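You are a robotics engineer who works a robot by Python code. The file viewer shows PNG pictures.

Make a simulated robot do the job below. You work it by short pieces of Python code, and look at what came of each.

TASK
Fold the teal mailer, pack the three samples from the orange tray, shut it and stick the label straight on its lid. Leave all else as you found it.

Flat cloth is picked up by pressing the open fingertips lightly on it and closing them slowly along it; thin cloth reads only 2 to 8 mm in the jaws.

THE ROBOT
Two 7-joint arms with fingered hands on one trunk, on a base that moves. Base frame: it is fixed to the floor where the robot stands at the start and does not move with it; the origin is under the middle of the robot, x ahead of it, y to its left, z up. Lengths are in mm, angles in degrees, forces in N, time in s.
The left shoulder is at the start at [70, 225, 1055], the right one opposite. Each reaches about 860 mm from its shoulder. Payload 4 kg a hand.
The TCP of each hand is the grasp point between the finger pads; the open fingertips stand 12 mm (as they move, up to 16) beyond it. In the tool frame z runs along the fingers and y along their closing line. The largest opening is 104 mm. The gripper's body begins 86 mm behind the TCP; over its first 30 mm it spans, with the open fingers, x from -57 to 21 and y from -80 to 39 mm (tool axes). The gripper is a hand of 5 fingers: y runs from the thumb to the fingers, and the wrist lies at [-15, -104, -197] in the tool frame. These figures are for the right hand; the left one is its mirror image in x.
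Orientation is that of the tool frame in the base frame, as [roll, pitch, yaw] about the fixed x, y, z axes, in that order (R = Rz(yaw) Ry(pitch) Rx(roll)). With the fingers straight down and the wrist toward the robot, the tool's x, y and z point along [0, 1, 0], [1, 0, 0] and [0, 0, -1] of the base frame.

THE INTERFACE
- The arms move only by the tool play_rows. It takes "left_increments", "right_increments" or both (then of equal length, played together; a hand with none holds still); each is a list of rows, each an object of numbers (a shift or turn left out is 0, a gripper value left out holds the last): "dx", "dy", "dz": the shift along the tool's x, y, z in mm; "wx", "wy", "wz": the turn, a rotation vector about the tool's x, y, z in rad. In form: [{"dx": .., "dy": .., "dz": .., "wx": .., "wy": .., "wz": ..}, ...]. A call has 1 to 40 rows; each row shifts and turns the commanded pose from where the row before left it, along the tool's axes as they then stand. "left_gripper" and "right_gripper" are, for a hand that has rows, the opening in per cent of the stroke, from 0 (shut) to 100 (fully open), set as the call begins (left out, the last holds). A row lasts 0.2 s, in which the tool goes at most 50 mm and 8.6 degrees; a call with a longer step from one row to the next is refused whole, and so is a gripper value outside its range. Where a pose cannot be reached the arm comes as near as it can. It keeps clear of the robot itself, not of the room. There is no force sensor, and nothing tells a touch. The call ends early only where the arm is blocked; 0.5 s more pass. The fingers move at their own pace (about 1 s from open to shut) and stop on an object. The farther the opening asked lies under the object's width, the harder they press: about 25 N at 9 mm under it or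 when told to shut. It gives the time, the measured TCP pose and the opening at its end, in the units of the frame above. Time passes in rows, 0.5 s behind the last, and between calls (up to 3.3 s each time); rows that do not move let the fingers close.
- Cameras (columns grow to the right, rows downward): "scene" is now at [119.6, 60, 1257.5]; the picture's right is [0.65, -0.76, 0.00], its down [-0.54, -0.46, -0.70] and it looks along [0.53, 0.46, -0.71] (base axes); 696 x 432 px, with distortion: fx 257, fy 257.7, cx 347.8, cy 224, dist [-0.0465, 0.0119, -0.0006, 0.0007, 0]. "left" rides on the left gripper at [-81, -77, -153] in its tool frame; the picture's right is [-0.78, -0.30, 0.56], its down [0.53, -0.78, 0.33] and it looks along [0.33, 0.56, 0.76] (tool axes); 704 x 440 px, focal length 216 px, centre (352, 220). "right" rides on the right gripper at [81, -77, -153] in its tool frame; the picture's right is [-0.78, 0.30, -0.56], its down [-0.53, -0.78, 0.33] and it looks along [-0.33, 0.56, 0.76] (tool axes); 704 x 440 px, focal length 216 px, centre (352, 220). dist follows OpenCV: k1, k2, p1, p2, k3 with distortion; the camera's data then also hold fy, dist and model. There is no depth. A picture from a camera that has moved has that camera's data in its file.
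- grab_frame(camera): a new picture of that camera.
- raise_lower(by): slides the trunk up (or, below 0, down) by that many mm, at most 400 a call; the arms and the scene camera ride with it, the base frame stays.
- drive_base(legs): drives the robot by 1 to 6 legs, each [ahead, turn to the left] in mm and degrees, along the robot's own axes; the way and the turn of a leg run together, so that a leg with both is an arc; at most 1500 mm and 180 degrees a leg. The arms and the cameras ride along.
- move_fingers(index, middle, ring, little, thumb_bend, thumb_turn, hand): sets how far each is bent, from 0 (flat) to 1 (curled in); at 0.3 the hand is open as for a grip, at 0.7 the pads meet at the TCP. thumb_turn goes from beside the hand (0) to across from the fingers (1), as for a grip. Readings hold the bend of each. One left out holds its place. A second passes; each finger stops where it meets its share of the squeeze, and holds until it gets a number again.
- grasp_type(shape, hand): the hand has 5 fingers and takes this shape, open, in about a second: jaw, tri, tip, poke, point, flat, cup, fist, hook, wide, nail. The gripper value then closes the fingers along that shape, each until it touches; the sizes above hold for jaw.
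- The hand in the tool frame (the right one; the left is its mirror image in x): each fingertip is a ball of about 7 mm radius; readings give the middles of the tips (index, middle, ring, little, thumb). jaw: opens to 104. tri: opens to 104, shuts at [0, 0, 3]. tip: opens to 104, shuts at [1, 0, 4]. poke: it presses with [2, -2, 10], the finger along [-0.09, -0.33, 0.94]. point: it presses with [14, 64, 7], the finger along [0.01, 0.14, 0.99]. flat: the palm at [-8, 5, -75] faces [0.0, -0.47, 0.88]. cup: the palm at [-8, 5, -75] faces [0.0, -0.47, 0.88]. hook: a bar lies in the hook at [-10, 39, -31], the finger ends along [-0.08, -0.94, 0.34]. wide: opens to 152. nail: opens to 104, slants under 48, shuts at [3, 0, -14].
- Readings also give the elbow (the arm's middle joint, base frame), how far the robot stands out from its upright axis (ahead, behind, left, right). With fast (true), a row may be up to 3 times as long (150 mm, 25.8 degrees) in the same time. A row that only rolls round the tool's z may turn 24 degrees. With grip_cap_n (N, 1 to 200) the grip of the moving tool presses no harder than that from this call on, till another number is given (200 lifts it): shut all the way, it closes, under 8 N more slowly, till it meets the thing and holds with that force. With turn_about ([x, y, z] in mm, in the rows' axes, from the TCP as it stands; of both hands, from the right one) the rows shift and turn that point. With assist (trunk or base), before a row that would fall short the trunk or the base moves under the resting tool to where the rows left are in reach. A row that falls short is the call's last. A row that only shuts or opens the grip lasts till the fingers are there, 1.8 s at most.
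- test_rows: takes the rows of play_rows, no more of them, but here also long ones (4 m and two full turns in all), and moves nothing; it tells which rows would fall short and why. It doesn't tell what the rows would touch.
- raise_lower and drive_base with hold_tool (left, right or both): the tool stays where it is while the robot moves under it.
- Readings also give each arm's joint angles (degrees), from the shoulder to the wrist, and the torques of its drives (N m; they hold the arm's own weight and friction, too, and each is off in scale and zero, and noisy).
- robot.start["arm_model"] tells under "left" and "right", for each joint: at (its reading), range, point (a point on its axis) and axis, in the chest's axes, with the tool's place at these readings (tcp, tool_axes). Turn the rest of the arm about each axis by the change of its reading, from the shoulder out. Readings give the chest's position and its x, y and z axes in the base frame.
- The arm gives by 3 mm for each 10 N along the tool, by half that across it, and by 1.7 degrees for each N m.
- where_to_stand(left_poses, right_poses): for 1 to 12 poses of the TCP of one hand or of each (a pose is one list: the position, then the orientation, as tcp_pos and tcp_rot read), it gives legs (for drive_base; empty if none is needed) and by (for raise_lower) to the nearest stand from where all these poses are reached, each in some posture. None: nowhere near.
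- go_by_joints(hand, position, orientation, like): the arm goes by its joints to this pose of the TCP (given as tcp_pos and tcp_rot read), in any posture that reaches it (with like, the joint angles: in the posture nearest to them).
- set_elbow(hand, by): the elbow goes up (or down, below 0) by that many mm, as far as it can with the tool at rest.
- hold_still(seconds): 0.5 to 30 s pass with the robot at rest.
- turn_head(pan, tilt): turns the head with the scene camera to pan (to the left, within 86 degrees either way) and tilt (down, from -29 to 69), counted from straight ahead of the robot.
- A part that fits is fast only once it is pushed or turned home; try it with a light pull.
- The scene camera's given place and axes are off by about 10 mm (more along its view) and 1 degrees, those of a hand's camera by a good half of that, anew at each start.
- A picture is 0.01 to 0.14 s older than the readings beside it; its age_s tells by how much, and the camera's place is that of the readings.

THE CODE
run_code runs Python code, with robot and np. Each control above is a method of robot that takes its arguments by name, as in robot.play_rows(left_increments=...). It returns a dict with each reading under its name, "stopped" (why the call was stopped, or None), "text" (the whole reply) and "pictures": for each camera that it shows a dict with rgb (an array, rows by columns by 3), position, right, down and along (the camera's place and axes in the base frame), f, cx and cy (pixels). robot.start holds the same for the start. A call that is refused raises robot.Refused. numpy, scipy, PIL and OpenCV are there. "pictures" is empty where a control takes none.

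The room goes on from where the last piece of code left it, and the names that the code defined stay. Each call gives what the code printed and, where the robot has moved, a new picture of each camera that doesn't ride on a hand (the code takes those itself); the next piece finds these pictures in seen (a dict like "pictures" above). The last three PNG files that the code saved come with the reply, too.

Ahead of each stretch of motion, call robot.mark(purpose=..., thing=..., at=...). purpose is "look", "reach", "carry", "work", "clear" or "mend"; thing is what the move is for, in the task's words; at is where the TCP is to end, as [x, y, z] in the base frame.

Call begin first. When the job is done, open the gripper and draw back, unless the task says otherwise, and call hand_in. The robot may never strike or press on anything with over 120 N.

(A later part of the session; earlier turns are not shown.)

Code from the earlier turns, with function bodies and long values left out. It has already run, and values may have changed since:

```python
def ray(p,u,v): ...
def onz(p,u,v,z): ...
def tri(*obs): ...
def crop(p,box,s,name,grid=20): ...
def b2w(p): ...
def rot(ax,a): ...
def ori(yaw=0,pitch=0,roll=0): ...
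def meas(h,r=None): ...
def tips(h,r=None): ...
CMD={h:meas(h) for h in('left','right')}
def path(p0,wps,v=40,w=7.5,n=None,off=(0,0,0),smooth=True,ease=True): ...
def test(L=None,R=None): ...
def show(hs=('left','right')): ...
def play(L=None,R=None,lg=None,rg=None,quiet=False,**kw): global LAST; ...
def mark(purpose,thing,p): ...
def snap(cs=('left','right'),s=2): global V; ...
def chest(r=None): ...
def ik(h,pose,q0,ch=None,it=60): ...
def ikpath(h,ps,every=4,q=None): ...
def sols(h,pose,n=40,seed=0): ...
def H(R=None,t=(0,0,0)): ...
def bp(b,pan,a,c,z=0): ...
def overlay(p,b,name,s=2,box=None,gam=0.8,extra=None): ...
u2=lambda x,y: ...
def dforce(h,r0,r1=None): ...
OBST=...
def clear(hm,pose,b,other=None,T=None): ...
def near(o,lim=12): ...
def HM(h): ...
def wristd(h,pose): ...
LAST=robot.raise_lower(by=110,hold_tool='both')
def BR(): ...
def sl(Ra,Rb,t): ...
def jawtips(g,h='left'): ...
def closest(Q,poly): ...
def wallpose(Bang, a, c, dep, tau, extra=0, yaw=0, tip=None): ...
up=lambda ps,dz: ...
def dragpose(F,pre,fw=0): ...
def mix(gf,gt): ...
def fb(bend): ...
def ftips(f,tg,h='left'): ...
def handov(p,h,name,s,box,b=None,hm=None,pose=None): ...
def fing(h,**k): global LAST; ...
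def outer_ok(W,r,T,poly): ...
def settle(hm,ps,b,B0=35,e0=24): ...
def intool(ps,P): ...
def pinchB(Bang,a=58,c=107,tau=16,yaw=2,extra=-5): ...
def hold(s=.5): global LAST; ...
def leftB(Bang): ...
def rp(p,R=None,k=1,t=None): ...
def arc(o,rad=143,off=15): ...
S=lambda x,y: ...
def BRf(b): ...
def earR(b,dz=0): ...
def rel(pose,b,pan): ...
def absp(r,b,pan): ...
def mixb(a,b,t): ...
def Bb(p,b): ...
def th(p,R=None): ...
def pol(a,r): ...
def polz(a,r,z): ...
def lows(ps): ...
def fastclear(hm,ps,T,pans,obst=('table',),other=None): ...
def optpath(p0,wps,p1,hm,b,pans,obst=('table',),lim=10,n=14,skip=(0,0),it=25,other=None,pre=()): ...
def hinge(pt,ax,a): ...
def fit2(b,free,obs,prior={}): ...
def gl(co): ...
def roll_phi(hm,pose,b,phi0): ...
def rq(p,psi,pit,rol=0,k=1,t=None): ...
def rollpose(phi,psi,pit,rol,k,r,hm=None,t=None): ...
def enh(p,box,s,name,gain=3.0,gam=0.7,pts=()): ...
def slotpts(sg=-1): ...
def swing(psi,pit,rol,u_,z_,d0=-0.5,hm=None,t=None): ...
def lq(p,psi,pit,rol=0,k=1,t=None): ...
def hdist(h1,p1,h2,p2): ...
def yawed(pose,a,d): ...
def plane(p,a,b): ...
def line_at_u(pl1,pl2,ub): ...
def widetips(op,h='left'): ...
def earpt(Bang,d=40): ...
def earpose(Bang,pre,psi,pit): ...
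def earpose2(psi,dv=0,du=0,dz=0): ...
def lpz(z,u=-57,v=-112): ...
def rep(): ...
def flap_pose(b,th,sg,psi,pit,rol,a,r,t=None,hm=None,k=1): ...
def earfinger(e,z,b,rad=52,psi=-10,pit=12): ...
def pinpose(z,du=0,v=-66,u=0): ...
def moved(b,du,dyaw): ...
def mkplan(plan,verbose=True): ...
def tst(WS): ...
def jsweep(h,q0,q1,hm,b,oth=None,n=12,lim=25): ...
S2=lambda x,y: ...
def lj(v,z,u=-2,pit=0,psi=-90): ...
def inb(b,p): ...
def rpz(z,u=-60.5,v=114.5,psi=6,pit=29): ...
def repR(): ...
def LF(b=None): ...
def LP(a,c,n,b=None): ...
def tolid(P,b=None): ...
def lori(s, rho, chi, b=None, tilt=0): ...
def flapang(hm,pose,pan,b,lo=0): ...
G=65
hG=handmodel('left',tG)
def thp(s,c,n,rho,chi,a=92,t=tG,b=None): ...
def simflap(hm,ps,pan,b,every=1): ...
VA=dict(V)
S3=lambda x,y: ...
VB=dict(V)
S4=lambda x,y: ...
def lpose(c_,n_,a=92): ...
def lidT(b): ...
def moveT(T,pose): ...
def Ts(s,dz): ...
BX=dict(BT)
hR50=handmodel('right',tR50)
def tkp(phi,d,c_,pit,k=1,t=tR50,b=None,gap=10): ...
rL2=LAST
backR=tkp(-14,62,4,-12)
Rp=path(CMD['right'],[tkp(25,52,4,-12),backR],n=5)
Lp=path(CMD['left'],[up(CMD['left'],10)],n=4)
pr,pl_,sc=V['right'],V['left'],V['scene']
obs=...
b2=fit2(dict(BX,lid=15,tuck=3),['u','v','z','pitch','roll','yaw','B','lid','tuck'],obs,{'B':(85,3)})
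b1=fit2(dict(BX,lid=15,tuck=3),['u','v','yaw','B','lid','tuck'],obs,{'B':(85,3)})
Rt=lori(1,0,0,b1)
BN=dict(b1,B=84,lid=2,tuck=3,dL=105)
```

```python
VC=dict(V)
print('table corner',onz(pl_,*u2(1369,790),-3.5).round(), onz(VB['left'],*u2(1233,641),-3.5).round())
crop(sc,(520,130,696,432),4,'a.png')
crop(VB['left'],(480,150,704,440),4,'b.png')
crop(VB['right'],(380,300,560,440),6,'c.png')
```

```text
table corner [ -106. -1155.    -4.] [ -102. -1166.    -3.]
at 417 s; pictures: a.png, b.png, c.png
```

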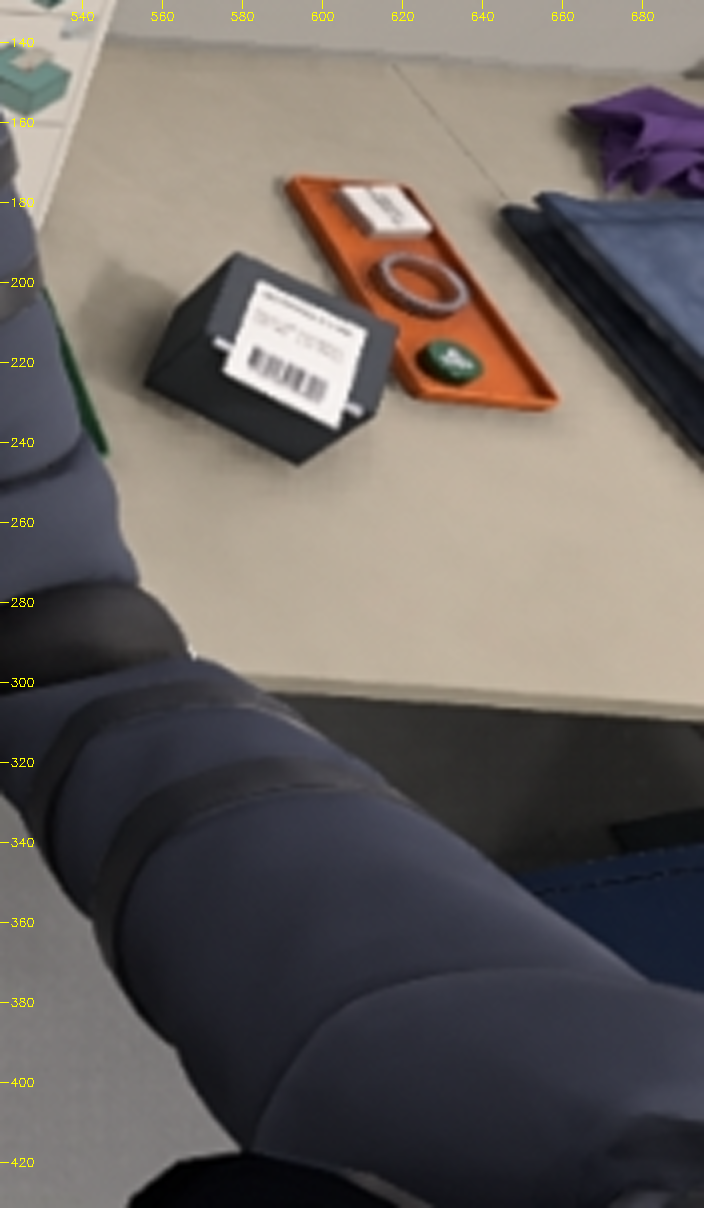

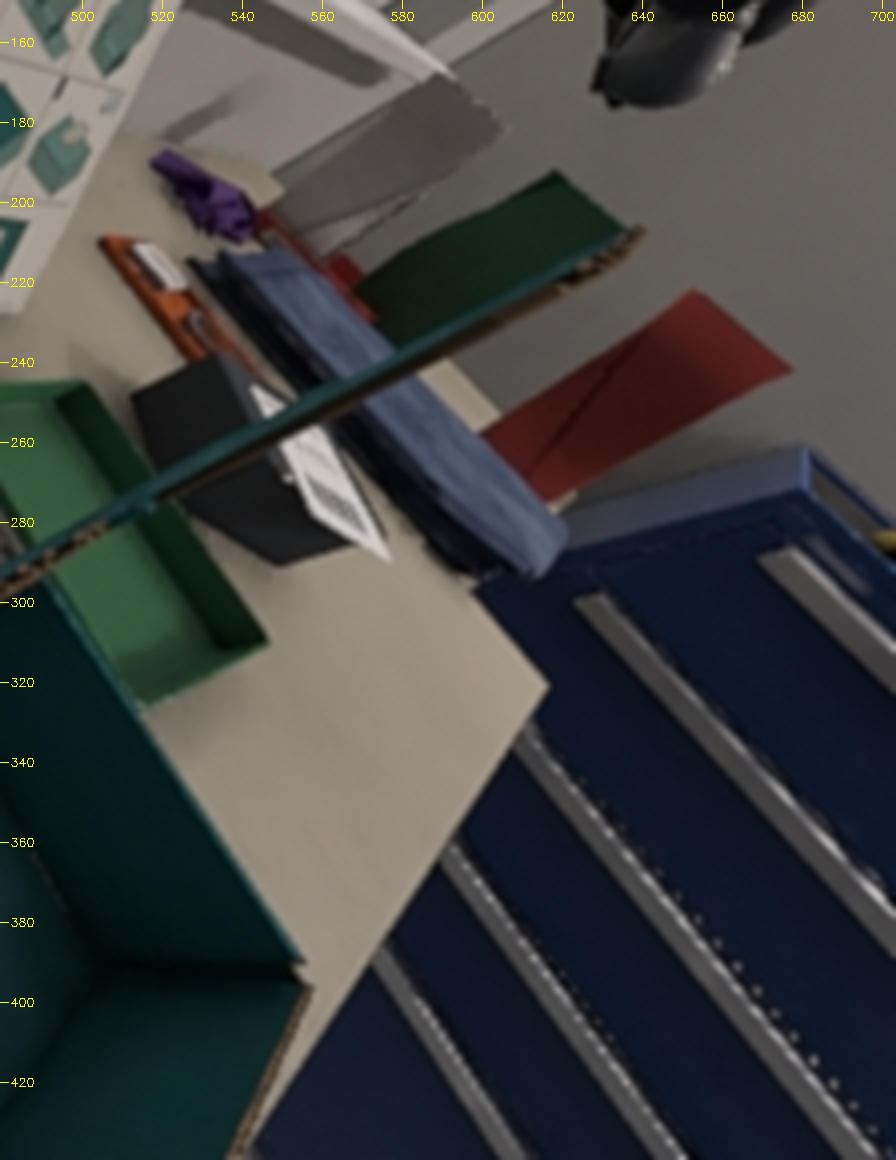

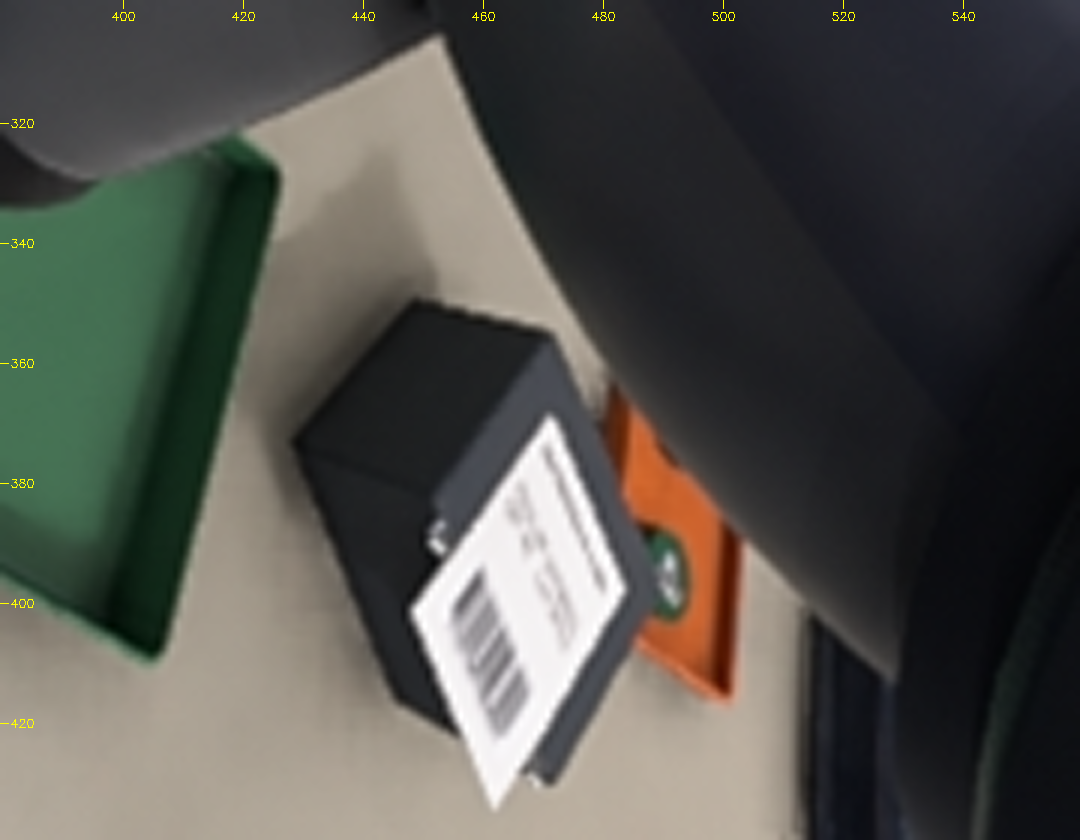

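```python
R2=VB['right']
for nm_,a_,b_ in [('FL',(575.5,222.5),(448,401)),('FR',(604,236.5),(462,434.5)),('BL',(584.5,199.5),(471,368.5)),('BR',(610.5,210.5),(484,397.5)),('disp top BL',(579,192.5),(471,354.5)),('disp bot FL',(555.5,225.5),(428,373)),('disp bot FR',(593.5,245.5),(445,415)),('tray FR',(659,230),(501,415)),('tin',(633,219),(491,396))]:
    X,e=tri((sc,*a_),(R2,*b_));print(nm_,X.round(1),e)
s0=VA['scene']
crop(s0,(560,270,696,432),5,'a.png')
for q in [(640,352),(665,425),(696,340)]: print(q,onz(s0,*q,-786).round())
print('cab top corner',tri((VB['left'],681,261),(VB['left'],681,261)) if 0 else '')
for p_,q in [(VB['left'],(681,261))]: 
    o_,d_=ray(p_,*q);print([(o_+d_*(v_-o_[1])/d_[1]).round() for v_ in(-1200,-1300,-1400)])
```

```text
FL [  91.9 -718.    64.9] [1.0, 1.0]
FR [  46.2 -779.3   67. ] [0.8, 0.8]
BL [ 186.  -786.3   66.7] [1.3, 1.3]
BR [ 139.9 -839.4   74.5] [1.2, 1.2]
disp top BL [ 219.6 -786.7   62.4] [1.5, 1.5]
disp bot FL [ 132.2 -721.4   -7.3] [1.1, 1.1]
disp bot FR [  64.9 -818.    -9.8] [1.1, 1.1]
tray FR [ 1.3690e+02 -1.0595e+03  5.0000e-01] [0.3, 0.3]
tin [ 166.8 -981.6   11.4] [0.8, 0.8]
(640, 352) [  -68. -1616.  -786.]
(665, 425) [ -375. -1546.  -786.]
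(696, 340) [   17. -1958.  -786.]
cab top corner 
[array([   15., -1200.,   235.]), array([    7., -1300.,   229.]), array([-1.00e+00, -1.40e+03,  2.24e+02])]
at 417 s; pictures: a.png
```

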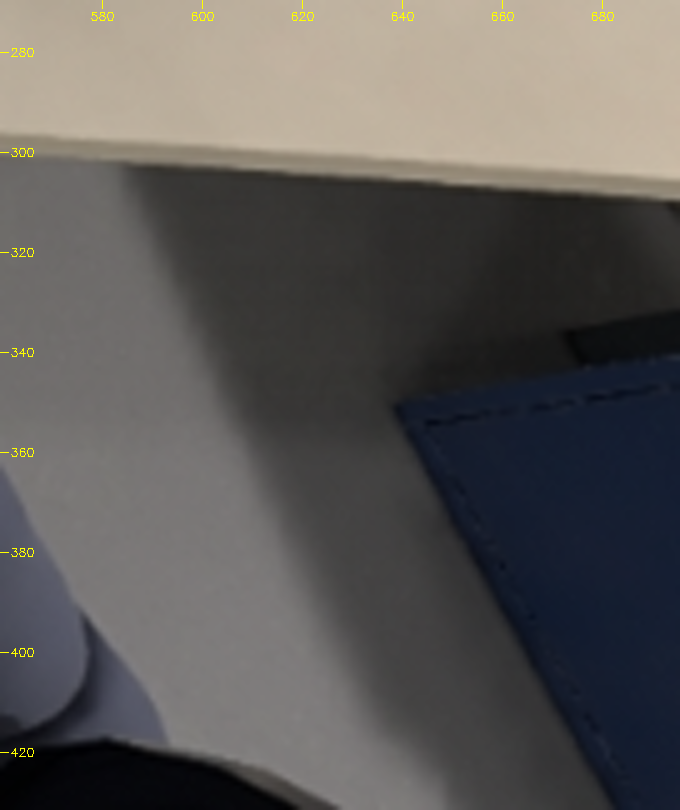

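```python
BN=dict(b1,B=84,lid=2,tuck=3,dL=105,F=83)
def chv(u_,v_,th,z_): return (np.array([u_,v_,z_],float),rot('z',th))
tGr=jawtips(G,'right')
keyR={'white':(np.array([335,-1015,15.]),ori(-17,15)),'tin':(np.array([167,-982,8.]),ori(-20,5)),'boxfar':(inb(BN,(0,55,18)),ori(50,5)),'boxnear':(inb(BN,(0,-50,18)),ori(40,5)),
 'flap0':thp(-1,160,-25,62,-8,a=100,t=tGr,b=BN),'flap1':thp(-1,72,38,62,0,a=100,t=tGr,b=BN),'pin':(inb(BN,(-40,-116,85)),ori(70,25))}
keyL={'top':(LP(152,-55,-1.5,BN),lori(1,0,0,BN)),'tuck80':(LP(160,0,55,BN),ori(6,55)),'close':(inb(BN,(-90,0,95)),ori(6,50)),'label':(np.array([82,-758,67.]),ori(-34,62)),'stick':(inb(BN,(-45,-25,85)),ori(6,62))}
for st in [(-424,-560,0,470),(-424,-560,0,370),(-440,-540,5,400)]:
    ch=chv(*st);print(st)
    for k_,g in keyR.items():
        q,e,el=ik('right',g,[30,20,-30,90,10,-70,20],ch,it=60);print('  R',k_,q.round(),round(e,1),el.round())
    for k_,g in keyL.items():
        q,e,el=ik('left',g,[30,30,-40,100,40,-60,20],ch,it=60);print('  L',k_,q.round(),round(e,1),el.round())
```

```text
(-424, -560, 0, 470)
  R white [ 61.  19. -70.   2.  88. -11.  -9.] 7.4 [ -73. -874.  321.]
  R tin [ 16.  35. -13.  80.  16. -53.  32.] 0.0 [-262. -969.  211.]
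  R boxfar [ 51. -23. -91.  41.  27. -42.  40.] 109.7 [-125. -638.  283.]
  R boxnear [ 38. -18. -71.  58.   6. -52.  36.] 0.0 [-161. -663.  231.]
  R flap0 [ 45.  -8. -31.  51.  66. -45.  20.] 0.0 [-111. -728.  253.]
  R flap1 [ 37.  -9. -46.  69.  34. -37.  60.] 0.0 [-150. -717.  219.]
  R pin [ 31.   7. -63.  90.  40. -37. -11.] 0.0 [-178. -805.  191.]
  L top [ 47.  48. -39. 107.  43. -88.  44.] 0.0 [-176.  -98.  324.]
  L tuck80 [-20.  30.   4. 129. -29. -26.  56.] 0.0 [-433. -169.  195.]
  L close [-41.  -2.  16. 121. -47.  11.  55.] 0.0 [-557. -339.  209.]
  L label [ -0. -19. -29.  66. -17.  23.  -0.] 0.0 [-337. -450.  161.]
  L stick [-30.  -9.  17. 107. -30.  26.  31.] 0.0 [-502. -378.  178.]
(-424, -560, 0, 370)
  R white [ 48.  27. -17.  45.  20. -40.  14.] 0.0 [-120. -931.  187.]
  R tin [ 19.  39. -10.  93.  21. -68.  31.] 0.0 [-254. -992.  132.]
  R boxfar [ 60. -23. -86.  45.  35. -50.  37.] 123.8 [ -96. -638.  225.]
  R boxnear [ 46. -17. -70.  72.  14. -67.  37.] 0.0 [-127. -673.  157.]
  R flap0 [ 50.  -6. -32.  63.  59. -53.  37.] 0.0 [ -92. -740.  173.]
  R flap1 [ 45.  -9. -46.  79.  33. -49.  71.] 0.0 [-117. -722.  149.]
  R pin [ 35.   5. -58. 101.  38. -52.  -3.] 0.0 [-154. -796.  107.]
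  L top [ 65.  51. -46. 107.  55. -95.  46.] 0.0 [-149.  -88.  291.]
  L tuck80 [-13.  47.   5. 140. -14. -46.  57.] 0.0 [-383.  -92.  148.]
  L close [-48.  18.  12. 140. -46. -13.  66.] 0.0 [-574. -231.  147.]
  L label [ -3. -19. -33.  87. -40.   4.  23.] 0.0 [-354. -450.   60.]
  L stick [-34.  -4.  14. 127. -48.  10.  53.] 0.0 [-524. -354.   87.]
(-440, -540, 5, 400)
  R white [ 49.  32. -15.  35.  26. -32.   8.] 0.0 [-111. -906.  227.]
  R tin [ 12.  44.  -5.  88.  24. -60.  31.] 0.0 [-261. -978.  170.]
  R boxfar [ 55. -23. -78.  48.  27. -50.  33.] 20.9 [-121. -591.  232.]
  R boxnear [ 40.  -9. -64.  76.  10. -66.  34.] 0.0 [-143. -668.  159.]
  R flap0 [ 45.  -1. -24.  65.  58. -54.  32.] 0.0 [-105. -721.  182.]
  R flap1 [ 38.  -4. -37.  82.  33. -50.  64.] 0.0 [-139. -704.  152.]
  R pin [ 31.  12. -53. 103.  40. -49.  -7.] 0.0 [-169. -796.  127.]
  L top [ 64.  38. -49. 100.  48. -94.  44.] 0.0 [-160.  -96.  296.]
  L tuck80 [ -0.  37. -10. 133. -18. -43.  50.] 0.0 [-389. -116.  133.]
  L close [-38.  17.   0. 133. -47. -14.  61.] 0.0 [-574. -227.  138.]
  L label [  2. -23. -34.  72. -21.  12.   4.] 0.9 [-350. -446.  102.]
  L stick [-28.  -6.   7. 119. -44.  11.  43.] 0.0 [-524. -352.  101.]
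at 417 s; pictures: none, as the robot has not moved
```

```python
BX=dict(b1)
trR=(np.array([-80,-300,260.]),ori(0,15));trL=(np.array([-85,140,240.]),ori(-12,12))
Rp=path(CMD['right'],[up(CMD['right'],42),(np.array([10,-260,315.]),sl(CMD['right'][1],trR[1],.6)),trR],v=40)
cL=LF()[1][:,1]
o1=(CMD['left'][0]+cL*40+[0,0,10],CMD['left'][1]);o2=(CMD['left'][0]+cL*110+[-15,0,25],sl(CMD['left'][1],trL[1],.1))
Lp=[CMD['left']]*4+path(CMD['left'],[o1,o2,trL],v=42)
for g in Lp[4:]: print(near(clear(hG,g,dict(BN,dL=110)),20))
for g in Rp: print('R',near(clear(hR50,g,BN),20),near(clear(hR50,g,BX),20))
ikpath('left',Lp,every=2);test(L=Lp,R=Rp)
```

```text
{'lid': (10.5, 'indexT'), 'dL': (-6.3, 'thumbT')}
{'lid': (15.1, 'indexT'), 'dL': (15.1, 'indexT')}
{}
{}
{}
{}
{}
{}
{}
{}
{}
{}
R {'tuck': (3.7, 'indexT')} {'tuck': (5.6, 'thumbT')}
R {} {}
R {} {}
R {} {}
R {} {}
R {} {}
R {} {}
R {} {}
0 [  80.   17. -120.   81.  144.   31.   18.] 0.0 elbow [-147.  233.  404.]
2 [  76.   19. -114.   81.  145.   28.   12.] 0.0 elbow [-154.  242.  387.]
4 [  75.   23. -111.   84.  144.   27.    9.] 0.0 elbow [-163.  266.  385.]
6 [  82.   35. -117.   96.  146.   25.    5.] 0.0 elbow [-185.  326.  425.]
8 [  99.   39. -133.  107.  157.   27.   -5.] 0.0 elbow [-199.  350.  499.]
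10 [ 116.   39. -147.  117.  164.   30.  -16.] 22.3 elbow [-220.  351.  573.]
12 [ 131.   43. -147.  133.  164.   37.  -37.] 139.2 elbow [-266.  368.  623.]
14 [ 146.   60. -147.  144.  164.   60.  -79.] 266.7 elbow [-355.  431.  605.]
15 [ 141.   68. -147.  144.  164.   68.  -93.] 248.2 elbow [-368.  450.  565.]
16 rows: left hand would fall short: row 11, 12, 13, 14, 15, 16 (row 11: joint 3, 5 at its end (1 is at the shoulder); short by 7.0 mm and 2.0 degrees; another posture of the arm reaches the last pose; with assist the robot looks for a place from which the rows are in reach)
right hand would fall short: row 7, 8 (row 7: joint 4 at its end (1 is at the shoulder); short by 4.0 mm and 0.0 degrees; the last pose is in reach with the trunk moved by 50.0 mm; with assist the robot looks for a place from which the rows are in reach)
left fingertips at the last pose, as now bent (base frame): [[456.0, 479.0, 1025.0], [456.0, 496.0, 1024.0], [456.0, 512.0, 1029.0], [461.0, 528.0, 1042.0], [439.0, 486.0, 1021.0]]
right fingertips at the last pose, as now bent (base frame): [[618.0, 80.0, 1052.0], [623.0, 64.0, 1052.0], [628.0, 48.0, 1056.0], [630.0, 33.0, 1068.0], [558.0, 56.0, 1035.0]]
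at 417 s; pictures: scene
```

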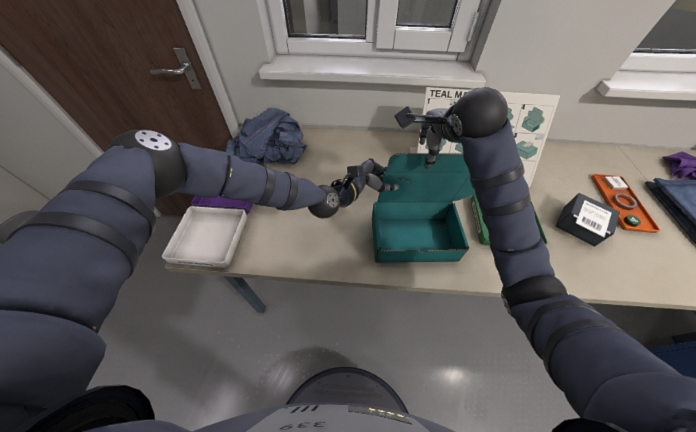

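```python
trR=(np.array([-55,-320,215.]),ori(0,10));trL=(np.array([-60,150,215.]),ori(-15,10))
Rp=path(CMD['right'],[up(CMD['right'],45),(np.array([25,-262,305.]),sl(CMD['right'][1],trR[1],.6)),trR],v=40)
for (dc,du,rho,chi) in [(135,0,62,-14),(135,10,55,-22),(150,-10,50,-25)]:
    o1=(CMD['left'][0]+cL*45+[-3,0,8],CMD['left'][1])
    o2=(CMD['left'][0]+cL*dc+[du,0,5],lori(1,rho,chi,BN))
    o3=(np.array([40,60,185.]),sl(o2[1],trL[1],.4))
    Lp=[CMD['left']]*4+path(CMD['left'],[o1,o2,o3,trL],v=42)
    print(dc,du,rho,chi);ikpath('left',Lp[4:],every=3);test(L=Lp,R=Rp)
```

```text
135 0 62 -14
0 [  81.   21. -120.   85.  142.   31.   19.] 0.0 elbow [-152.  255.  411.]
3 [ 54.  36. -71.  80. 110. -22.  23.] 0.0 elbow [-235.  331.  312.]
6 [ 59.  50. -75.  94.  88. -27.  37.] 0.0 elbow [-266.  392.  360.]
9 [ 61.  62. -76. 113.  58. -38.  54.] 0.0 elbow [-313.  433.  393.]
12 [ 60.  71. -74. 132.  38. -54.  58.] 0.0 elbow [-356.  456.  413.]
13 [ 59.  72. -74. 134.  36. -56.  58.] 0.0 elbow [-361.  457.  415.]
18 rows: every row is in reach
left fingertips at the last pose, as now bent (base frame): [[476.0, 496.0, 1000.0], [478.0, 513.0, 999.0], [479.0, 529.0, 1004.0], [485.0, 545.0, 1017.0], [460.0, 503.0, 997.0]]
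right fingertips at the last pose, as now bent (base frame): [[649.0, 69.0, 1004.0], [653.0, 52.0, 1004.0], [659.0, 36.0, 1008.0], [662.0, 21.0, 1020.0], [587.0, 44.0, 993.0]]
135 10 55 -22
0 [  81.   21. -120.   85.  142.   31.   19.] 0.0 elbow [-152.  255.  411.]
3 [ 59.  34. -78.  78. 108. -19.  23.] 0.0 elbow [-215.  320.  330.]
6 [ 59.  42. -71.  83.  99. -36.  21.] 0.0 elbow [-239.  359.  345.]
9 [ 62.  59. -76. 110.  65. -39.  46.] 0.0 elbow [-299.  424.  389.]
12 [ 60.  71. -74. 131.  39. -54.  57.] 0.0 elbow [-354.  455.  412.]
13 [ 59.  72. -74. 134.  36. -56.  58.] 0.0 elbow [-361.  457.  414.]
18 rows: every row is in reach
left fingertips at the last pose, as now bent (base frame): [[476.0, 496.0, 1000.0], [478.0, 513.0, 999.0], [479.0, 529.0, 1004.0], [485.0, 545.0, 1017.0], [461.0, 503.0, 997.0]]
right fingertips at the last pose, as now bent (base frame): [[649.0, 69.0, 1004.0], [653.0, 52.0, 1004.0], [659.0, 36.0, 1008.0], [662.0, 21.0, 1020.0], [587.0, 44.0, 993.0]]
150 -10 50 -25
0 [  81.   21. -120.   85.  142.   31.   19.] 0.0 elbow [-152.  255.  411.]
3 [ 67.  36. -90.  83. 109. -11.  27.] 0.0 elbow [-208.  332.  362.]
6 [ 62.  42. -74.  83. 102. -37.  18.] 0.0 elbow [-234.  359.  354.]
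9 [ 66.  58. -80. 107.  68. -39.  44.] 0.0 elbow [-287.  419.  396.]
12 [ 63.  71. -78. 131.  39. -53.  58.] 0.0 elbow [-351.  455.  417.]
13 [ 62.  73. -77. 134.  35. -56.  59.] 0.0 elbow [-359.  458.  419.]
18 rows: every row is in reach
left fingertips at the last pose, as now bent (base frame): [[476.0, 496.0, 1000.0], [478.0, 513.0, 999.0], [479.0, 529.0, 1004.0], [485.0, 545.0, 1017.0], [460.0, 503.0, 997.0]]
right fingertips at the last pose, as now bent (base frame): [[649.0, 69.0, 1004.0], [653.0, 52.0, 1004.0], [659.0, 36.0, 1008.0], [662.0, 21.0, 1020.0], [587.0, 44.0, 993.0]]
at 417 s; pictures: scene
```

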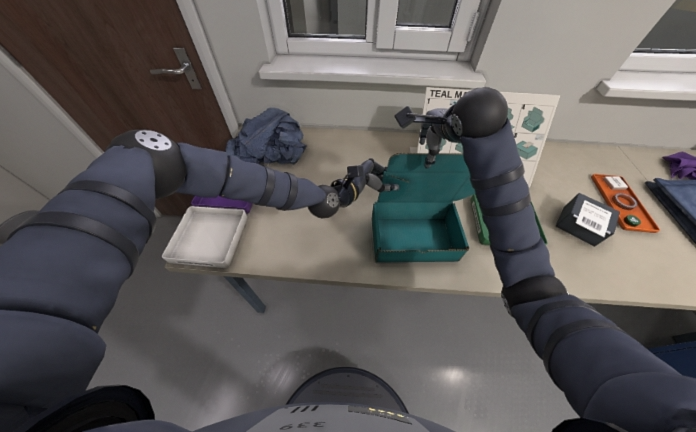

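```python
trL=(np.array([-50,95,215.]),ori(-15,10))
o1=(CMD['left'][0]+cL*45+[-3,0,8],CMD['left'][1])
o2=(CMD['left'][0]+cL*135+[5,0,5],lori(1,58,-18,BN))
o3=(np.array([40,40,185.]),sl(o2[1],trL[1],.4))
Lp=[CMD['left']]*4+path(CMD['left'],[o1],n=3)+path(o1,[o2,o3,trL],v=42)
test(L=Lp,R=Rp)
mark('clear','teal mailer: let go of the lid',trL[0])
play(L=Lp,R=Rp,lg=72,rg=70)
snap([]);overlay(V['scene'],BN,'scene.png',4,(270,60,540,300));overlay(V['right'],BN,'r.png',2);overlay(V['left'],BN,'l.png',2)
```

```text
20 rows: every row is in reach
left fingertips at the last pose, as now bent (base frame): [[502.0, 445.0, 1000.0], [503.0, 462.0, 999.0], [504.0, 478.0, 1005.0], [510.0, 495.0, 1017.0], [486.0, 453.0, 997.0]]
right fingertips at the last pose, as now bent (base frame): [[649.0, 69.0, 1004.0], [653.0, 52.0, 1004.0], [659.0, 36.0, 1008.0], [662.0, 21.0, 1020.0], [587.0, 44.0, 993.0]]
t 422.2 rows 20 chest z 1255.3
left tcp [-49.4  96.7 215.3] err [0.6 1.7 0.3] rot err [-0.1 -0.4 -0.1] open 74.5 jaw elbow [-301.  429.  421.]
   tips [[-8.2, 79.1, 220.0], [-3.8, 96.0, 219.6], [0.4, 111.9, 223.5], [-0.2, 127.0, 235.8], [-91.3, 108.3, 204.6]]
   q [74.2, 61.7, -89.4, 133.3, 32.1, -62.2, 68.7] tau [12.52, 1.64, 5.12, 0.65, -0.74, 0.48, -0.04]
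right tcp [ -55.7 -319.7  217.1] err [-0.7  0.3  2.1] rot err [-0.   0.  -0.1] open 74.4 jaw elbow [-384. -469.  188.]
   tips [[-11.5, -313.8, 220.8], [-12.2, -330.5, 220.6], [-13.0, -347.6, 224.0], [-14.8, -361.1, 237.8], [-98.3, -318.8, 206.3]]
   q [8.5, 31.0, -6.3, 137.3, 18.6, -92.9, 27.0] tau [7.38, 4.76, 3.5, 4.3, -0.6, 0.81, 0.12]
at 422 s; pictures: scene, scene.png, r.png, l.png
```

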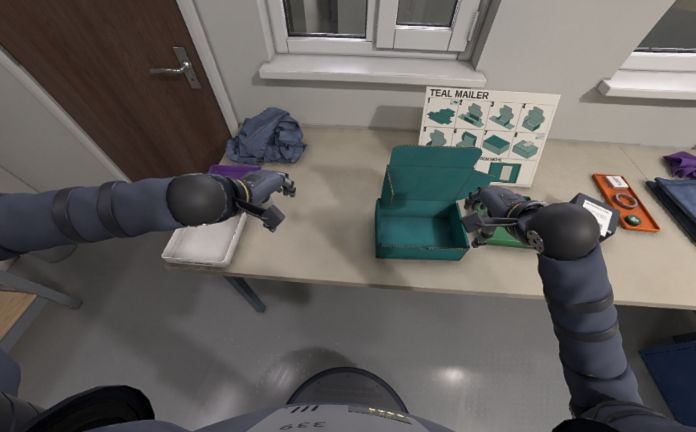

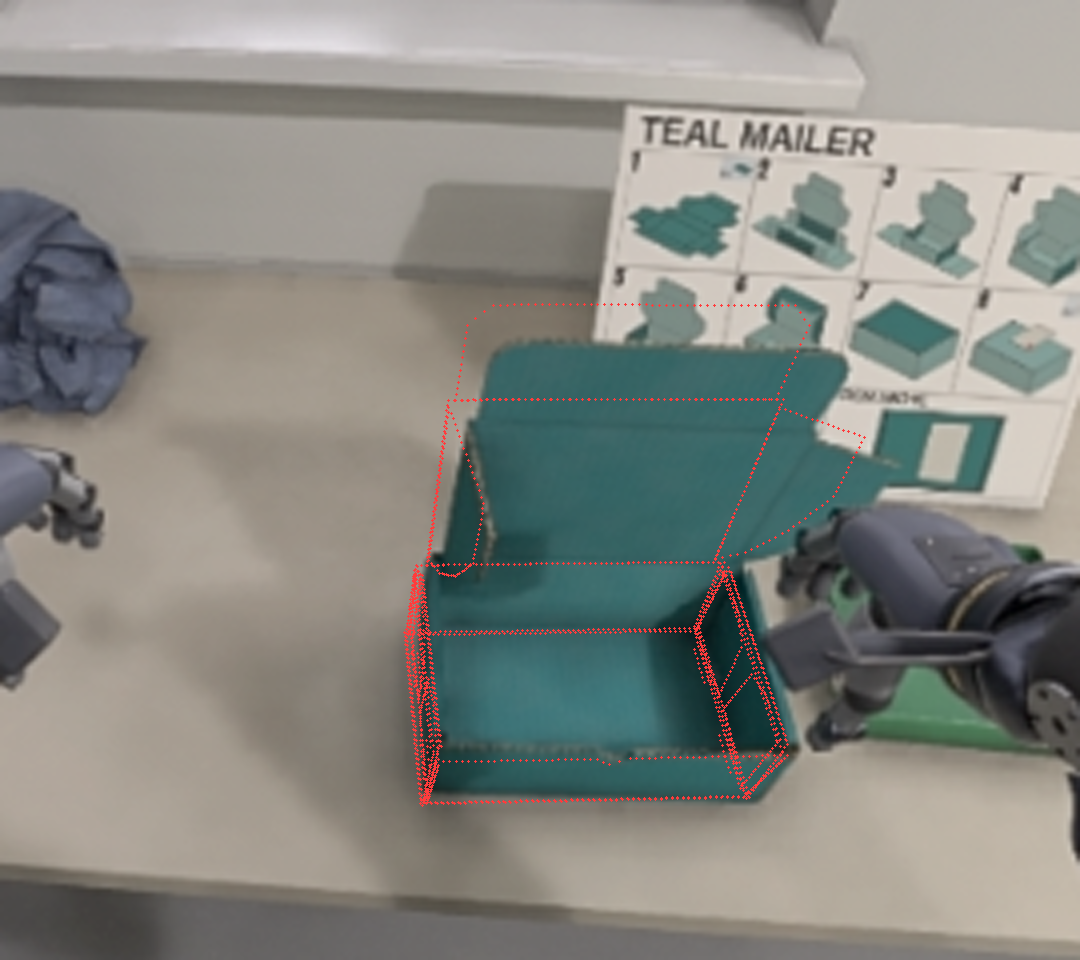

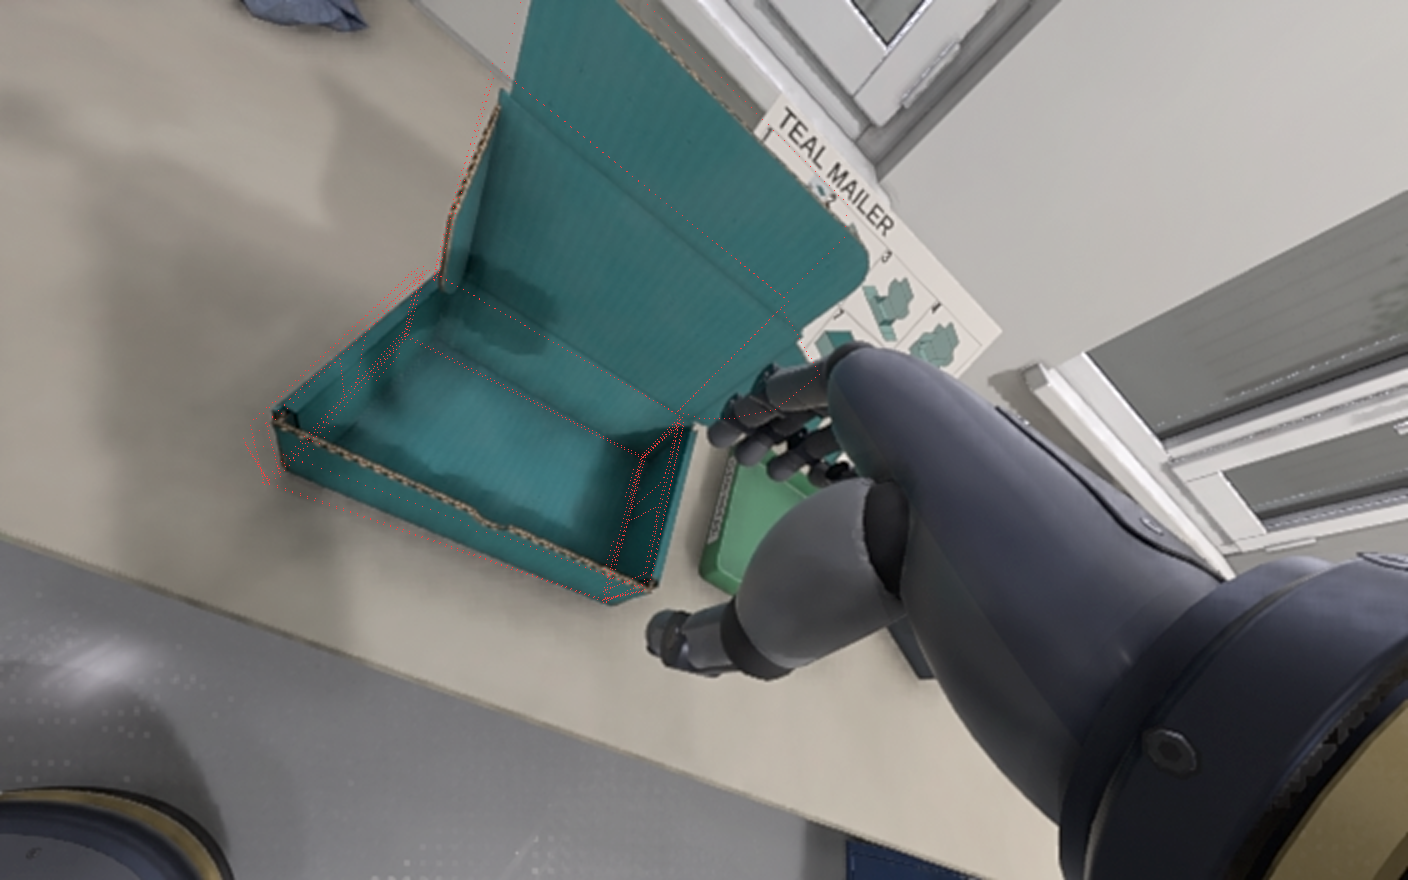

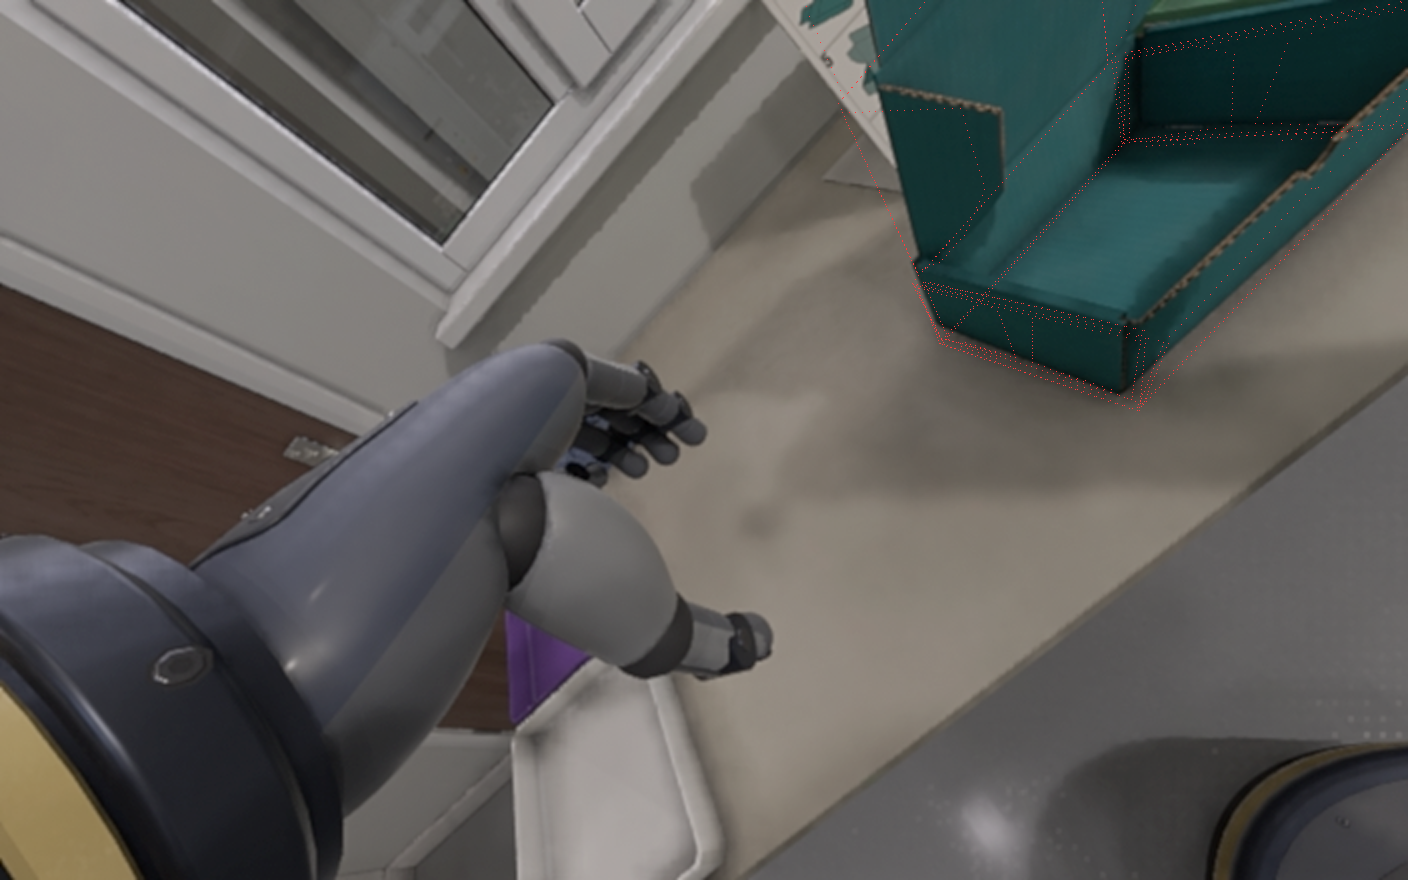

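```python
pr,pl_,sc=V['right'],V['left'],V['scene'];VD=dict(V)
obs=[(pl_,'dL',271,176,-1.5,u2(1000,109)),(pl_,'dL',218,176,-1.5,u2(1001,183)),(pl_,'dL',295,109,-1.5,u2(880,88)),(pl_,'base',77,121,-2,u2(938,323)),(pl_,'base',-77,121,-2,u2(1122,393)),(pl_,'oL',-77,197,-1.5,u2(1122,325)),(pl_,'oR',77,-197,-1.5,u2(1136,30)),
(pr,'F',-152,117,-1.5,u2(277,420)),(pr,'F',-152,-117,-1.5,u2(651,589)),(pr,'base',-78,-118,-2,u2(610,605)),(pr,'base',-78,120,-2,u2(287,470)),(pr,'lid',302,109,-1.5,u2(500,89)),(pr,'dL',271,176,-1.5,u2(449,217)),(pr,'dL',218,176,-1.5,u2(443,284)),(pr,'lid',302,-109,-1.5,u2(805,334)),
(sc,'base',-78,120,-2,S4(430,793)),(sc,'base',-78,-118,-2,S4(757,801)),(sc,'F',-152,-117,-1.5,S4(796,757)),(sc,'F',-152,117,-1.5,S4(432,745)),(sc,'lid',302,109,-1.5,S4(470,420)),(sc,'dR',271,-176,-1.5,S4(903,464)),(sc,'tuck',372,90,-1.5,S4(520,341)),(sc,'tuck',372,-90,-1.5,S4(830,351)),(sc,'dL',271,176,-1.5,S4(494,530))]
b1=fit2(dict(BN,lid=10),['u','v','yaw','B','F','lid','tuck','dL'],obs,{'B':(85,2)})
BX=b1;overlay(sc,BX,'scene.png',4,(270,60,540,300))
print(b2w(np.array([*LAST['robot x, y, heading'][:2],0])) if 'robot x, y, heading' in LAST else LAST.keys())
```

```text
{'u': 51.0, 'v': -251.1, 'yaw': 2.7, 'B': 89.8, 'F': 84.8, 'lid': 5.3, 'tuck': 4.7, 'dL': 103.3} res [1.  5.5 2.5 3.  2.8 0.5 3.3 1.9 0.6 0.5 1.2 2.9 3.3 1.  1.5 1.6 1.6 1.5
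 2.2 0.6 1.9 0.4 1.5 0.6]
[-526.93567377  -77.27959229 -786.1       ]
at 422 s; pictures: scene.png
```

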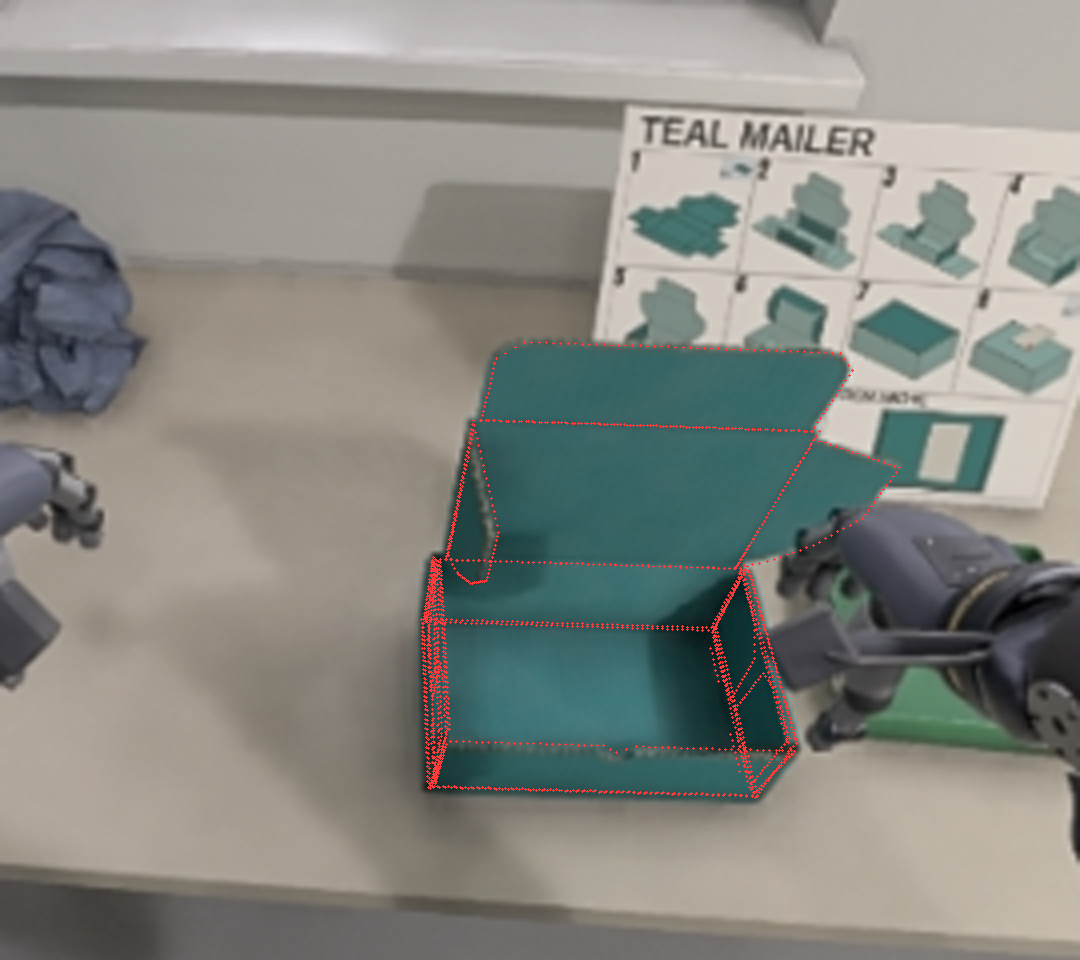

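```python
print(OBST)
OBST['disp']=(np.array([45,-870,-4.]),np.array([225,-715,72.]))
def basepose():
    x,y,h_=LAST['robot x, y, heading'];p_=b2w(np.array([x,y,0.]));return np.array([p_[0],p_[1],h_-16.79])
def simdrive(legs,p0=None):
    p=(basepose() if p0 is None else p0).copy();out=[p.copy()]
    for d,a in legs:
        n=30
        for i in range(n):
            p[2]+=a/n/2;p[0]+=d/n*np.cos(np.radians(p[2]));p[1]+=d/n*np.sin(np.radians(p[2]));p[2]+=a/n/2;out.append(p.copy())
    return out
def checkdrive(legs):
    ps=simdrive(legs);T0=H(rot('z',ps[0][2]),(*ps[0][:2],0));best={}
    for p in ps:
        T_=H(rot('z',p[2]),(*p[:2],0))@np.linalg.inv(T0)
        for h in('left','right'):
            for k,v in clear(HM(h),moveT(T_,meas(h)),BX).items():
                if (h,k) not in best or v[0]<best[h,k][0]: best[h,k]=(v[0],v[1],p.round().tolist())
    print('end',ps[-1].round(1));print({k:v for k,v in best.items() if v[0]<70})
checkdrive([[0,-91],[448,0],[0,93],[92,0]])
checkdrive([[0,-91],[365,0],[140,93]])
checkdrive([[0,-88],[400,0],[50,60],[70,30]])
```

```text
{'table': ([-116.5, -3000, -30], [600, 470, -3.5]), 'white': ([-105, 283, -4], [85, 470, 45]), 'purple': ([88, 283, -4], [275, 470, 40]), 'green': ([35, -650, -4], [235, -450, 42]), 'card': ([288, -690, -4], [480, -258, 340]), 'cloth': ([330, 155, -4], [600, 470, 90])}
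end [-435.  -520.4    3. ]
{('left', 'lid'): (21.6, 'ring3', [-435.0, -520.0, 3.0]), ('left', 'tuck'): (10.1, 'ring1', [-435.0, -520.0, 3.0]), ('left', 'dL'): (34.5, 'ringT', [-527.0, -77.0, -26.0]), ('left', 'dR'): (35.4, 'indexT', [-435.0, -520.0, 3.0])}
end [-436.1 -528.4    3. ]
{('left', 'lid'): (19.0, 'ring3', [-441.0, -529.0, -0.0]), ('left', 'tuck'): (7.1, 'ring1', [-441.0, -529.0, -0.0]), ('left', 'dL'): (34.5, 'ringT', [-527.0, -77.0, -26.0]), ('left', 'dR'): (22.4, 'ringT', [-445.0, -528.0, -3.0])}
end [-412.2 -531.1    3. ]
{('left', 'lid'): (-0.4, 'ringT', [-419.0, -531.0, 0.0]), ('left', 'tuck'): (-10.5, 'ring1', [-419.0, -531.0, 0.0]), ('left', 'dL'): (36.1, 'ringT', [-527.0, -77.0, -25.0]), ('left', 'dR'): (3.6, 'ringT', [-422.0, -531.0, -1.0])}
at 422 s; pictures: none, as the robot has not moved
```

```python
bp0=basepose();Tb=H(rot('z',bp0[2]),(*bp0[:2],0))
parkL=moveT(Tb,(np.array([290,385,125.]),ori(-8,12)))
Lp=path(CMD['left'],[parkL],v=45)
print(wristd('left',parkL),[round(wristd('left',g)) for g in Lp]);ikpath('left',Lp,every=2);test(L=Lp)
def checkdrive(legs,poses=None):
    ps=simdrive(legs);T0=H(rot('z',ps[0][2]),(*ps[0][:2],0));best={}
    for p in ps:
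        T_=H(rot('z',p[2]),(*p[:2],0))@np.linalg.inv(T0)
        for h in('left','right'):
            for k,v in clear(HM(h),moveT(T_,(poses or {}).get(h,meas(h))),BX).items():
                if (h,k) not in best or v[0]<best[h,k][0]: best[h,k]=(v[0],v[1],p.round().tolist())
    print('end',ps[-1].round(1));print({k:v for k,v in best.items() if v[0]<70})
checkdrive([[0,-91],[360,0],[140,93]],{'left':parkL})
checkdrive([[0,-79],[460,0],[0,81]],{'left':parkL})
```

```text
274.65844916323744 [279, 259, 246, 240, 242, 251, 267, 275]
0 [ 71.  66. -89. 136.  29. -61.  69.] 0.0 elbow [-324.  443.  420.]
2 [ 60.  83. -88. 142.  18. -51.  71.] 0.0 elbow [-415.  472.  440.]
4 [ 49.  99. -92. 143.  -1. -36.  83.] 0.0 elbow [-491.  474.  490.]
6 [  50.  110. -107.  138.  -34.  -24.  109.] 0.0 elbow [-545.  460.  527.]
7 [  52.  112. -111.  137.  -42.  -22.  114.] 0.0 elbow [-556.  457.  530.]
8 rows: every row is in reach
left fingertips at the last pose, as now bent (base frame): [[301.0, 606.0, 917.0], [297.0, 623.0, 917.0], [294.0, 639.0, 921.0], [287.0, 653.0, 933.0], [213.0, 598.0, 899.0]]
end [-436.1 -523.4    3. ]
{('left', 'F'): (39.9, 'thumbT', [-497.0, -503.0, -40.0]), ('left', 'eFL'): (43.6, 'thumbT', [-527.0, -77.0, -66.0]), ('left', 'dL'): (35.6, 'little2', [-527.0, -77.0, -60.0]), ('left', 'oL'): (44.9, 'thumbT', [-527.0, -77.0, -66.0]), ('left', 'sL'): (47.3, 'middleT', [-527.0, -77.0, -57.0]), ('left', 'iL'): (47.3, 'middleT', [-527.0, -77.0, -57.0]), ('left', 'eFR'): (42.1, 'thumbT', [-500.0, -500.0, -43.0]), ('left', 'oR'): (41.8, 'thumbT', [-500.0, -500.0, -43.0]), ('left', 'sR'): (44.4, 'thumbT', [-500.0, -500.0, -43.0]), ('left', 'iR'): (45.0, 'thumbT', [-497.0, -503.0, -40.0])}
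end [-431.2 -527.2    3. ]
{('left', 'F'): (31.6, 'thumbT', [-431.0, -527.0, -27.0]), ('left', 'lid'): (34.8, 'little2', [-431.0, -527.0, -35.0]), ('left', 'tuck'): (43.0, 'little1', [-431.0, -527.0, -37.0]), ('left', 'eFL'): (43.0, 'thumbT', [-527.0, -77.0, -65.0]), ('left', 'dL'): (35.6, 'little2', [-527.0, -77.0, -60.0]), ('left', 'oL'): (43.8, 'thumbT', [-527.0, -77.0, -65.0]), ('left', 'sL'): (46.6, 'thumbT', [-527.0, -77.0, -65.0]), ('left', 'iL'): (47.1, 'thumbT', [-527.0, -77.0, -65.0]), ('left', 'eFR'): (32.6, 'thumbT', [-431.0, -527.0, -37.0]), ('left', 'eBR'): (58.9, 'middleT', [-431.0, -527.0, -32.0]), ('left', 'dR'): (22.7, 'little1', [-431.0, -527.0, -43.0]), ('left', 'oR'): (30.1, 'thumbT', [-431.0, -527.0, -37.0]), ('left', 'sR'): (29.3, 'thumbT', [-431.0, -527.0, -37.0]), ('left', 'iR'): (29.3, 'thumbT', [-431.0, -527.0, -37.0]), ('left', 'green'): (63.6, 'thumbT', [-431.0, -527.0, -59.0]), ('left', 'disp'): (51.6, 'middleT', [-431.0, -527.0, -73.0])}
at 422 s; pictures: scene
```

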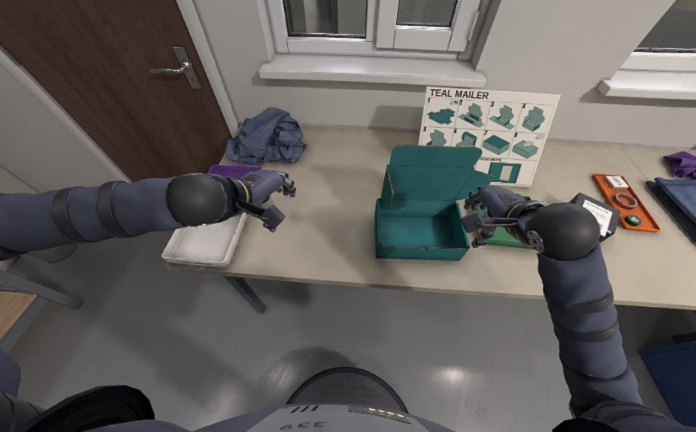

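```python
mark('clear','teal mailer: left hand out of the way',parkL[0])
LAST=robot.set_elbow(hand='left',by=-190);print(LAST['stopped']);show(['left'])
Lp=path(CMD['left'],[(0.5*(CMD['left'][0]+parkL[0])+[15,10,-15],sl(CMD['left'][1],parkL[1],.5)),parkL],v=45)
test(L=Lp)
play(L=Lp)
```

```text
None
left tcp [-49.3  96.6 215.4] err [0.7 1.6 0.4] rot err [-0.3 -0.1 -0.1] open 74.5 jaw elbow [-351.  355.  236.]
   tips [[-8.0, 79.0, 220.0], [-3.6, 95.9, 219.4], [0.6, 111.8, 223.3], [0.0, 126.9, 235.5], [-91.2, 108.1, 204.8]]
   q [22.1, 39.7, -27.0, 133.2, 28.4, -83.1, 32.3] tau [11.05, 5.75, 3.57, 2.58, -0.65, 0.97, -0.05]
8 rows: every row is in reach
left fingertips at the last pose, as now bent (base frame): [[301.0, 606.0, 917.0], [297.0, 623.0, 917.0], [294.0, 639.0, 921.0], [287.0, 653.0, 933.0], [213.0, 598.0, 899.0]]
t 426.1 rows 8 chest z 1255.5
left tcp [-242.5  313.   125.9] err [1.3 0.2 0.9] rot err [ 0.1 -0.2 -0.2] open 74.5 jaw elbow [-693.  350.  348.]
   tips [[-199.4, 301.2, 132.0], [-197.3, 318.6, 131.6], [-195.5, 334.9, 135.5], [-198.6, 349.8, 147.7], [-285.2, 318.7, 113.8]]
   q [-65.5, 37.0, 39.9, 136.5, 55.9, -33.4, -6.0] tau [-3.03, 5.07, 3.94, 3.16, -0.07, 1.26, 0.01]
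right tcp [ -55.5 -319.6  216.8] err [-0.5  0.4  1.8] rot err [ 0.   0.1 -0.1] open 74.4 jaw elbow [-387. -468.  191.]
   tips [[-11.4, -313.6, 220.4], [-12.1, -330.3, 220.2], [-12.8, -347.4, 223.7], [-14.6, -360.9, 237.4], [-98.2, -318.6, 206.1]]
   q [8.4, 30.9, -6.4, 137.2, 18.5, -92.8, 27.0] tau [7.77, 5.72, 3.71, 4.15, -0.45, 0.72, 0.09]
at 426 s; pictures: scene
```

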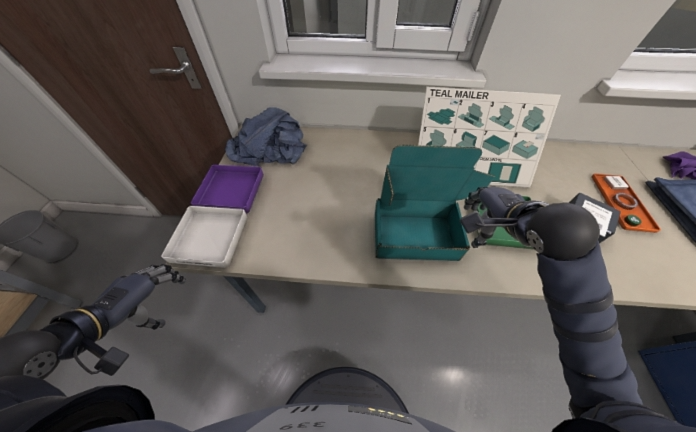

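```python
mark('look','way to the orange tray',meas('right')[0])
LAST=robot.turn_head(pan=-75,tilt=45)
snap([]);VE=dict(V);sc=V['scene']
crop(sc,(0,0,696,432),2,'a.png',grid=50)
```

```text
at 428 s; pictures: scene, a.png
```

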